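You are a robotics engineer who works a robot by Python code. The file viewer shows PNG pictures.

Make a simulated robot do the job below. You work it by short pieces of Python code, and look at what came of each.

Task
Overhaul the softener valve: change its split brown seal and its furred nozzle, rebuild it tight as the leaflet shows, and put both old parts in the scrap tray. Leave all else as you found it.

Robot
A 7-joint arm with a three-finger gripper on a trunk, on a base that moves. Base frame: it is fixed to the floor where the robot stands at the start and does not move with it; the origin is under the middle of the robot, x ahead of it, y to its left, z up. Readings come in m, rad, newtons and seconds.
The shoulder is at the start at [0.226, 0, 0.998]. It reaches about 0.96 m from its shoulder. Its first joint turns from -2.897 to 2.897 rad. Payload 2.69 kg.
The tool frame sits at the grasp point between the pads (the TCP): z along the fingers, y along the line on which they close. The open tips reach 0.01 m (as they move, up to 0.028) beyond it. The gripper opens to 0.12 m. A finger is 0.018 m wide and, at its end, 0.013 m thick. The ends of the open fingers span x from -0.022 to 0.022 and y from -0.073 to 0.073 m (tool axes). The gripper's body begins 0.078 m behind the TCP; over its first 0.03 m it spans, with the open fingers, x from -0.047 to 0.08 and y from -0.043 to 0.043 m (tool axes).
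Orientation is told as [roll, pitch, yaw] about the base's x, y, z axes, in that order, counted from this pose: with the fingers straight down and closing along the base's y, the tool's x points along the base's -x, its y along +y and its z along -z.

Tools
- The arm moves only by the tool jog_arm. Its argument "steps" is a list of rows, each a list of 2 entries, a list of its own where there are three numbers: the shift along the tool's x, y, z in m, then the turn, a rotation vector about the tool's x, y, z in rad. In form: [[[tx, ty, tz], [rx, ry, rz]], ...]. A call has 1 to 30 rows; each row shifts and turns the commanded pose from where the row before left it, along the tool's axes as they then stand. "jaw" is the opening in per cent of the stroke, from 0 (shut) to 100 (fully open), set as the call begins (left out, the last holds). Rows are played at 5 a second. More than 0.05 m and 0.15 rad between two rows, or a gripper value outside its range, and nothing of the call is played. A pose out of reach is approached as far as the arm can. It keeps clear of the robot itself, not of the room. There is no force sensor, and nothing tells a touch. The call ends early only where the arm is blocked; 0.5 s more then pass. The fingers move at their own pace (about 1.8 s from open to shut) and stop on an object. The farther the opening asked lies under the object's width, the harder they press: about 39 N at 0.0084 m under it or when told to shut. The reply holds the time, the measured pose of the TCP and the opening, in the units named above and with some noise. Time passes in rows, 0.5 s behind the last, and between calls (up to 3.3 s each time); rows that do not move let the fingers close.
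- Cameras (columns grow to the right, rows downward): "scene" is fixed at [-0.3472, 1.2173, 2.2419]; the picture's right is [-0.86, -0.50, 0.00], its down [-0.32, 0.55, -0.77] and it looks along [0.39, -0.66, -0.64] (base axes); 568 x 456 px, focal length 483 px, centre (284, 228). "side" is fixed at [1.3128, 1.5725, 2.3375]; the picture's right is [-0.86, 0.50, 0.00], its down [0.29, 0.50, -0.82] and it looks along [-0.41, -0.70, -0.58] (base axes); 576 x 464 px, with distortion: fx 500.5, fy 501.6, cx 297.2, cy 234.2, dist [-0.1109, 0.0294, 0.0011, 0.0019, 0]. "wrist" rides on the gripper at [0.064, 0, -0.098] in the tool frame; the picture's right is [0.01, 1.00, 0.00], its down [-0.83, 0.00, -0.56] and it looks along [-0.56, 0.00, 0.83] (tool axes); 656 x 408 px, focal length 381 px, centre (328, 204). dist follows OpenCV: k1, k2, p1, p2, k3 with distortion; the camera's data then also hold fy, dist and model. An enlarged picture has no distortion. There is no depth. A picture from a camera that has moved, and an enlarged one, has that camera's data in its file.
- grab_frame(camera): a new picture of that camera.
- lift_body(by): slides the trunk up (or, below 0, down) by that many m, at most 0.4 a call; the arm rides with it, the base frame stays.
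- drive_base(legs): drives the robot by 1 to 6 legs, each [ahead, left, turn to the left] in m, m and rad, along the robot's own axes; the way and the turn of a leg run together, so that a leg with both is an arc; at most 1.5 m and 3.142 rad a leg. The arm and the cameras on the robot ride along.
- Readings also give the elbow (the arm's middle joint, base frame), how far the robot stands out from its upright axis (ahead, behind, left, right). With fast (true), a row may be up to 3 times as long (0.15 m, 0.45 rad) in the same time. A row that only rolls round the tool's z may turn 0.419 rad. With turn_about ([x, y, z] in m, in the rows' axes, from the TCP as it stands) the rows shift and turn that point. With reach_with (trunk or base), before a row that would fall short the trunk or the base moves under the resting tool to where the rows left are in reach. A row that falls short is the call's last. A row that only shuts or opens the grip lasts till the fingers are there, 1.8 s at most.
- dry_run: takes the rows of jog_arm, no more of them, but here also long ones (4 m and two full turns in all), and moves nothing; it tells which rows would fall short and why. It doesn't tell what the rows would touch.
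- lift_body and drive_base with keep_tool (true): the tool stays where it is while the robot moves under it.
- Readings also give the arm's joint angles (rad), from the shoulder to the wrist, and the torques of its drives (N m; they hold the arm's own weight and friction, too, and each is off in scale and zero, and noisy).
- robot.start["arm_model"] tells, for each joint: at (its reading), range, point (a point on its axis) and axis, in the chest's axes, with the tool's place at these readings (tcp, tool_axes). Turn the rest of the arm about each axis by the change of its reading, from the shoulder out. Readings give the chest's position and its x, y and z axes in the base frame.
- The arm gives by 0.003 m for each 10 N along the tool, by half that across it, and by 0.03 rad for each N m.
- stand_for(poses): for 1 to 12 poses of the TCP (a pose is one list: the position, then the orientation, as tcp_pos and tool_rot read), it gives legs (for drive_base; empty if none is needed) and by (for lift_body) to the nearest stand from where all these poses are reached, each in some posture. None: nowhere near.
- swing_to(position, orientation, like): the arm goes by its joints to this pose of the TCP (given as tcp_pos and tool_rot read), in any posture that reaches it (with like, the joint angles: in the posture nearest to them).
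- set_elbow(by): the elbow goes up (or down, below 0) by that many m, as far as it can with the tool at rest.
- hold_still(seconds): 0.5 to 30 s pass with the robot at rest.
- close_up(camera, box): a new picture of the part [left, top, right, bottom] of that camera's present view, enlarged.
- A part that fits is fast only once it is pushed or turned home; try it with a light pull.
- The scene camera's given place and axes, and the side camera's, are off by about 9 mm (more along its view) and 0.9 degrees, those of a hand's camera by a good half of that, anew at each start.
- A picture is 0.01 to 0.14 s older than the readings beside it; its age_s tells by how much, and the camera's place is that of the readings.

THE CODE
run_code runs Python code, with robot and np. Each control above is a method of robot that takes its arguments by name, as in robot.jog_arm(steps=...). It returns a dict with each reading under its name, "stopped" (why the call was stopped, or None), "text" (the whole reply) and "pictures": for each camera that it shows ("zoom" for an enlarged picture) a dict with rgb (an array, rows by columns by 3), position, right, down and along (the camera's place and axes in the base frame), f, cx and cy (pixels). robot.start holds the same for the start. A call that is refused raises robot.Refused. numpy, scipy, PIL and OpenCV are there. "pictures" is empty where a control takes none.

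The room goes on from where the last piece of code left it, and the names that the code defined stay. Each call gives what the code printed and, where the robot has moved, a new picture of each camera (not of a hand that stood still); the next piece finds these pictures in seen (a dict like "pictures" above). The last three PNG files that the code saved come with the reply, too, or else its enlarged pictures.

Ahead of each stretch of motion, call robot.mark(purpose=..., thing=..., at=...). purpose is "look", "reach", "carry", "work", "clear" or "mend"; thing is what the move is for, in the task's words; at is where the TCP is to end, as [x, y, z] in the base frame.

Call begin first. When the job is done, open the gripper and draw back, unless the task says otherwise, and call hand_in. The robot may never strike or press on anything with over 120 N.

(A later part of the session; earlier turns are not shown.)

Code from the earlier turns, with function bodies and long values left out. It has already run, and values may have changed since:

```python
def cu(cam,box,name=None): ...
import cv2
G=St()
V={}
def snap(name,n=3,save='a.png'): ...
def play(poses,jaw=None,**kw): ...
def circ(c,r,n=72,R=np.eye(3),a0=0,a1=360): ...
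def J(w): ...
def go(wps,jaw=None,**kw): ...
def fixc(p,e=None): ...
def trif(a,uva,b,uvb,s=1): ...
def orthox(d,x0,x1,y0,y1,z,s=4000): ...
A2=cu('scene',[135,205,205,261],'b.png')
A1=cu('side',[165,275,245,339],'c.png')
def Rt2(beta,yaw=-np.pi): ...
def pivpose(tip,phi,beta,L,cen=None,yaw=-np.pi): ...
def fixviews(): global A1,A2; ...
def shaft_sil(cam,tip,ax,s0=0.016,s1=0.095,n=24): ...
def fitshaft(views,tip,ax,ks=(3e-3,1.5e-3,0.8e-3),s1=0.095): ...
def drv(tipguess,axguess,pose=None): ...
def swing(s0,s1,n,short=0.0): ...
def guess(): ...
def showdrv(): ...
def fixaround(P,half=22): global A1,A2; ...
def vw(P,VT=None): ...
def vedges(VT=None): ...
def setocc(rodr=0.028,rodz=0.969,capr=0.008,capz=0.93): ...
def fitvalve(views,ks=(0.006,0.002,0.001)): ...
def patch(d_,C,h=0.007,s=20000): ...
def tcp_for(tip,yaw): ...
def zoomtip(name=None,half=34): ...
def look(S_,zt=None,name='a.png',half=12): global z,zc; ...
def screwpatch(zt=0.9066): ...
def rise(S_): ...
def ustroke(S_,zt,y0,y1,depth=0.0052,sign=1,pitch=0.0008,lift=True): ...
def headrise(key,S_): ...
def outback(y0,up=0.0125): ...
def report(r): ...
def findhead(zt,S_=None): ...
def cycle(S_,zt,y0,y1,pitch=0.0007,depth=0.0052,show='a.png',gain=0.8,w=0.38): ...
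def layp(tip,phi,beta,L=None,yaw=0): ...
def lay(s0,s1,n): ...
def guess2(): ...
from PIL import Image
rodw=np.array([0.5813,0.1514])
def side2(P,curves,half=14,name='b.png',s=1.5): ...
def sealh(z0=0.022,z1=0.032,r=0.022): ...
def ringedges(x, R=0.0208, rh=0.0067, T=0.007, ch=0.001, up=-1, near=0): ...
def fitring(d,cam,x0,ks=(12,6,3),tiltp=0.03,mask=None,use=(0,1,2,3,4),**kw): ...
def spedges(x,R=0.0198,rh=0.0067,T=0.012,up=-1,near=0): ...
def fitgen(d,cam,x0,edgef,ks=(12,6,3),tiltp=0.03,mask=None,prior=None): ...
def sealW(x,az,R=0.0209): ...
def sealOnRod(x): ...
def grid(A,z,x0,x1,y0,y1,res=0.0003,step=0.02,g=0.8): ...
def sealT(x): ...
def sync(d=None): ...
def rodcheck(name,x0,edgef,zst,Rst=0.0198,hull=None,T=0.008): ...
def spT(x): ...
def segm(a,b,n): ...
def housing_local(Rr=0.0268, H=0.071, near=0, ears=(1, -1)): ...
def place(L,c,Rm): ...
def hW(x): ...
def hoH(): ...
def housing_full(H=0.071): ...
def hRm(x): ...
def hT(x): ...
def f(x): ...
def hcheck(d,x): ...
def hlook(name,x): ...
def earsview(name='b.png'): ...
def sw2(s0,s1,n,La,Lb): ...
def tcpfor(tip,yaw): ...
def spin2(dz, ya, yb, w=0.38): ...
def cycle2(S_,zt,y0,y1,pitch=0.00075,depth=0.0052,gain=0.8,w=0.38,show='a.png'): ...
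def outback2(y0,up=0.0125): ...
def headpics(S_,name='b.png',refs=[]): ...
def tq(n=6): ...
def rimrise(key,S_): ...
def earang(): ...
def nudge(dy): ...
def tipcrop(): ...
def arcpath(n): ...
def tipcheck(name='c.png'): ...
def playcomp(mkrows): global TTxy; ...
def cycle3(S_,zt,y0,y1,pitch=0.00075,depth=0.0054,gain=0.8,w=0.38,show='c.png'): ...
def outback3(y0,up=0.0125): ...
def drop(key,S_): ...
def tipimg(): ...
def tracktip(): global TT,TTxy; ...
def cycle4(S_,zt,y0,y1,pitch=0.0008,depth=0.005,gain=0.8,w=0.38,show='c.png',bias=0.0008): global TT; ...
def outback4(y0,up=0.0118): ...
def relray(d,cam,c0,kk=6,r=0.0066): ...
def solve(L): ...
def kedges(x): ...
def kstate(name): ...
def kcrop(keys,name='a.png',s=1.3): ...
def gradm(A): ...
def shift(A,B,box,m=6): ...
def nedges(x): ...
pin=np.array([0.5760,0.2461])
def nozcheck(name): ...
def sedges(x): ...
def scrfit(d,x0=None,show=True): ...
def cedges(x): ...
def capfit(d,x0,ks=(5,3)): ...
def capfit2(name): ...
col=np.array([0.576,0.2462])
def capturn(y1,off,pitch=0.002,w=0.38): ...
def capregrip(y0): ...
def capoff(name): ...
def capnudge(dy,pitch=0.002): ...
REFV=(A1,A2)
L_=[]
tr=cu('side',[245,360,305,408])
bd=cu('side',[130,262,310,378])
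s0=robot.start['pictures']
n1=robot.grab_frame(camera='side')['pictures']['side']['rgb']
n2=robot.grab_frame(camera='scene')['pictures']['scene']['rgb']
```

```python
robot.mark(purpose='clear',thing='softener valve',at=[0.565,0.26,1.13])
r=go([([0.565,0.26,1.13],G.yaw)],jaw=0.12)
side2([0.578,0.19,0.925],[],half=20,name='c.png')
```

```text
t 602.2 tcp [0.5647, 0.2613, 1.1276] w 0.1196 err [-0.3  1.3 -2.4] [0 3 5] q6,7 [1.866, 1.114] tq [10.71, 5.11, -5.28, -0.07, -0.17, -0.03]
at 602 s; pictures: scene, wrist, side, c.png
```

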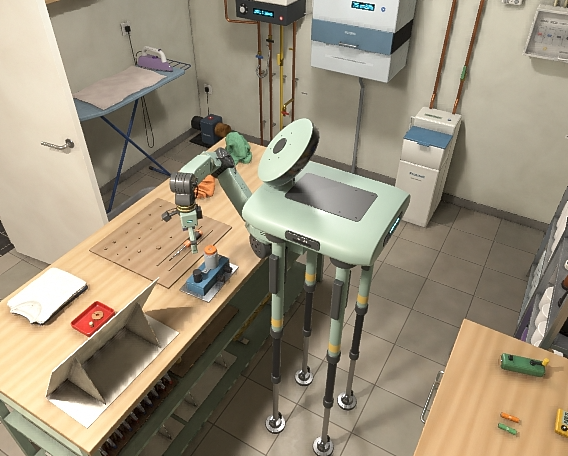

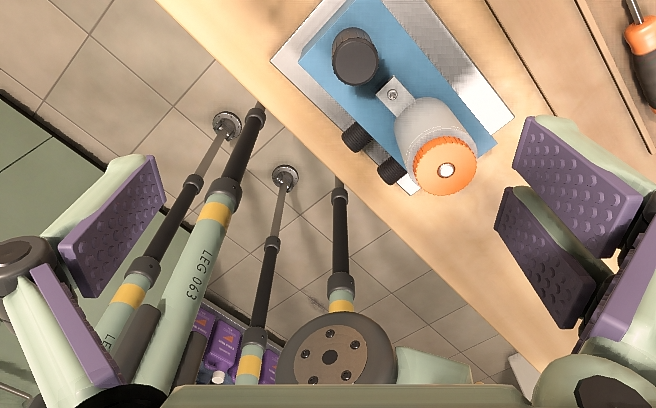

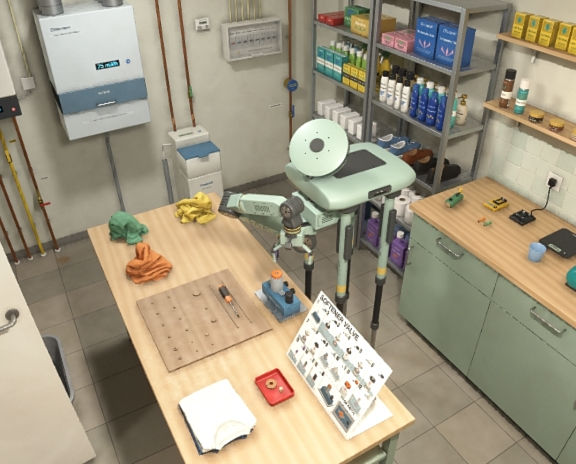

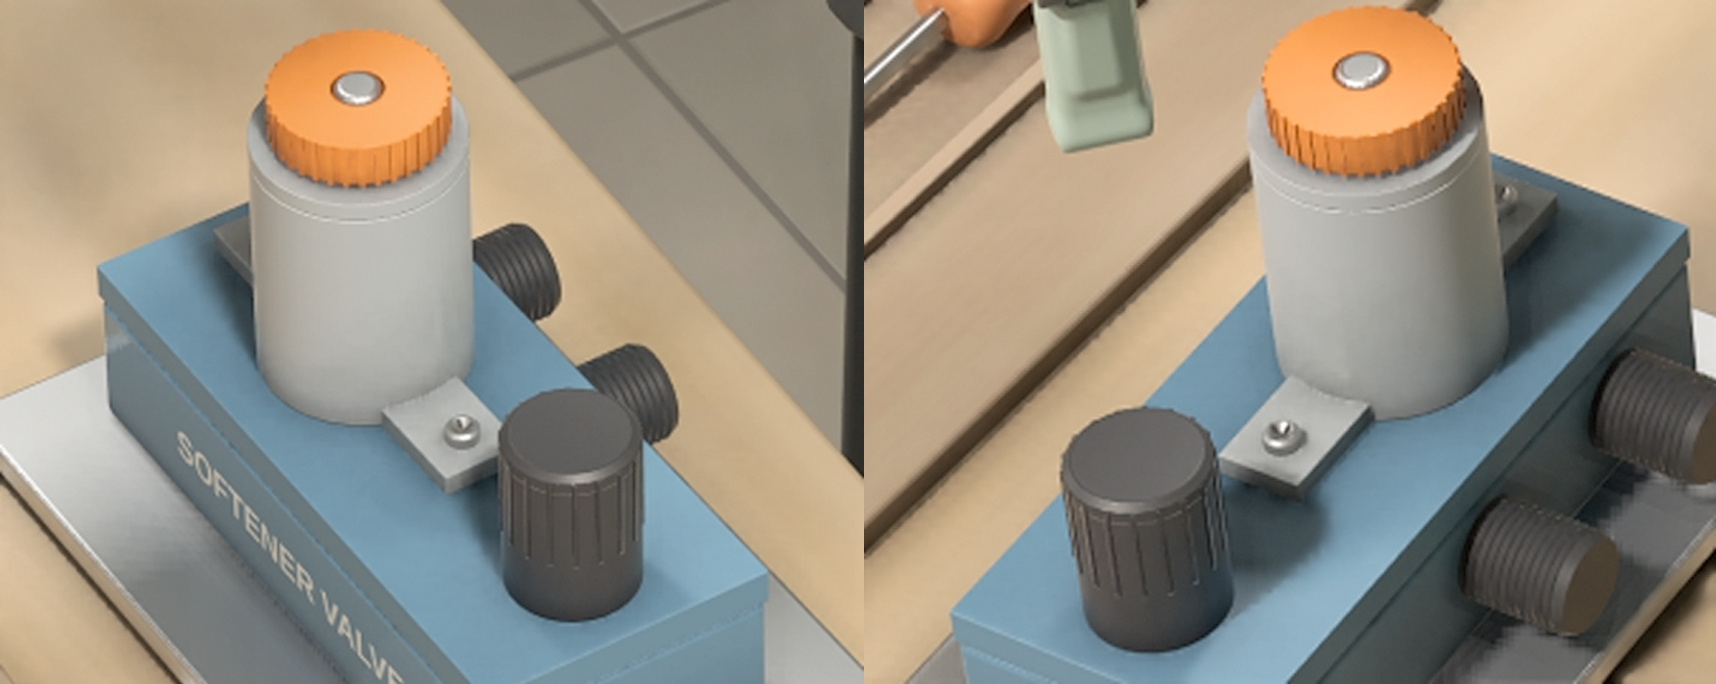

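Request:
hand_in()

```text
Handed in.
```

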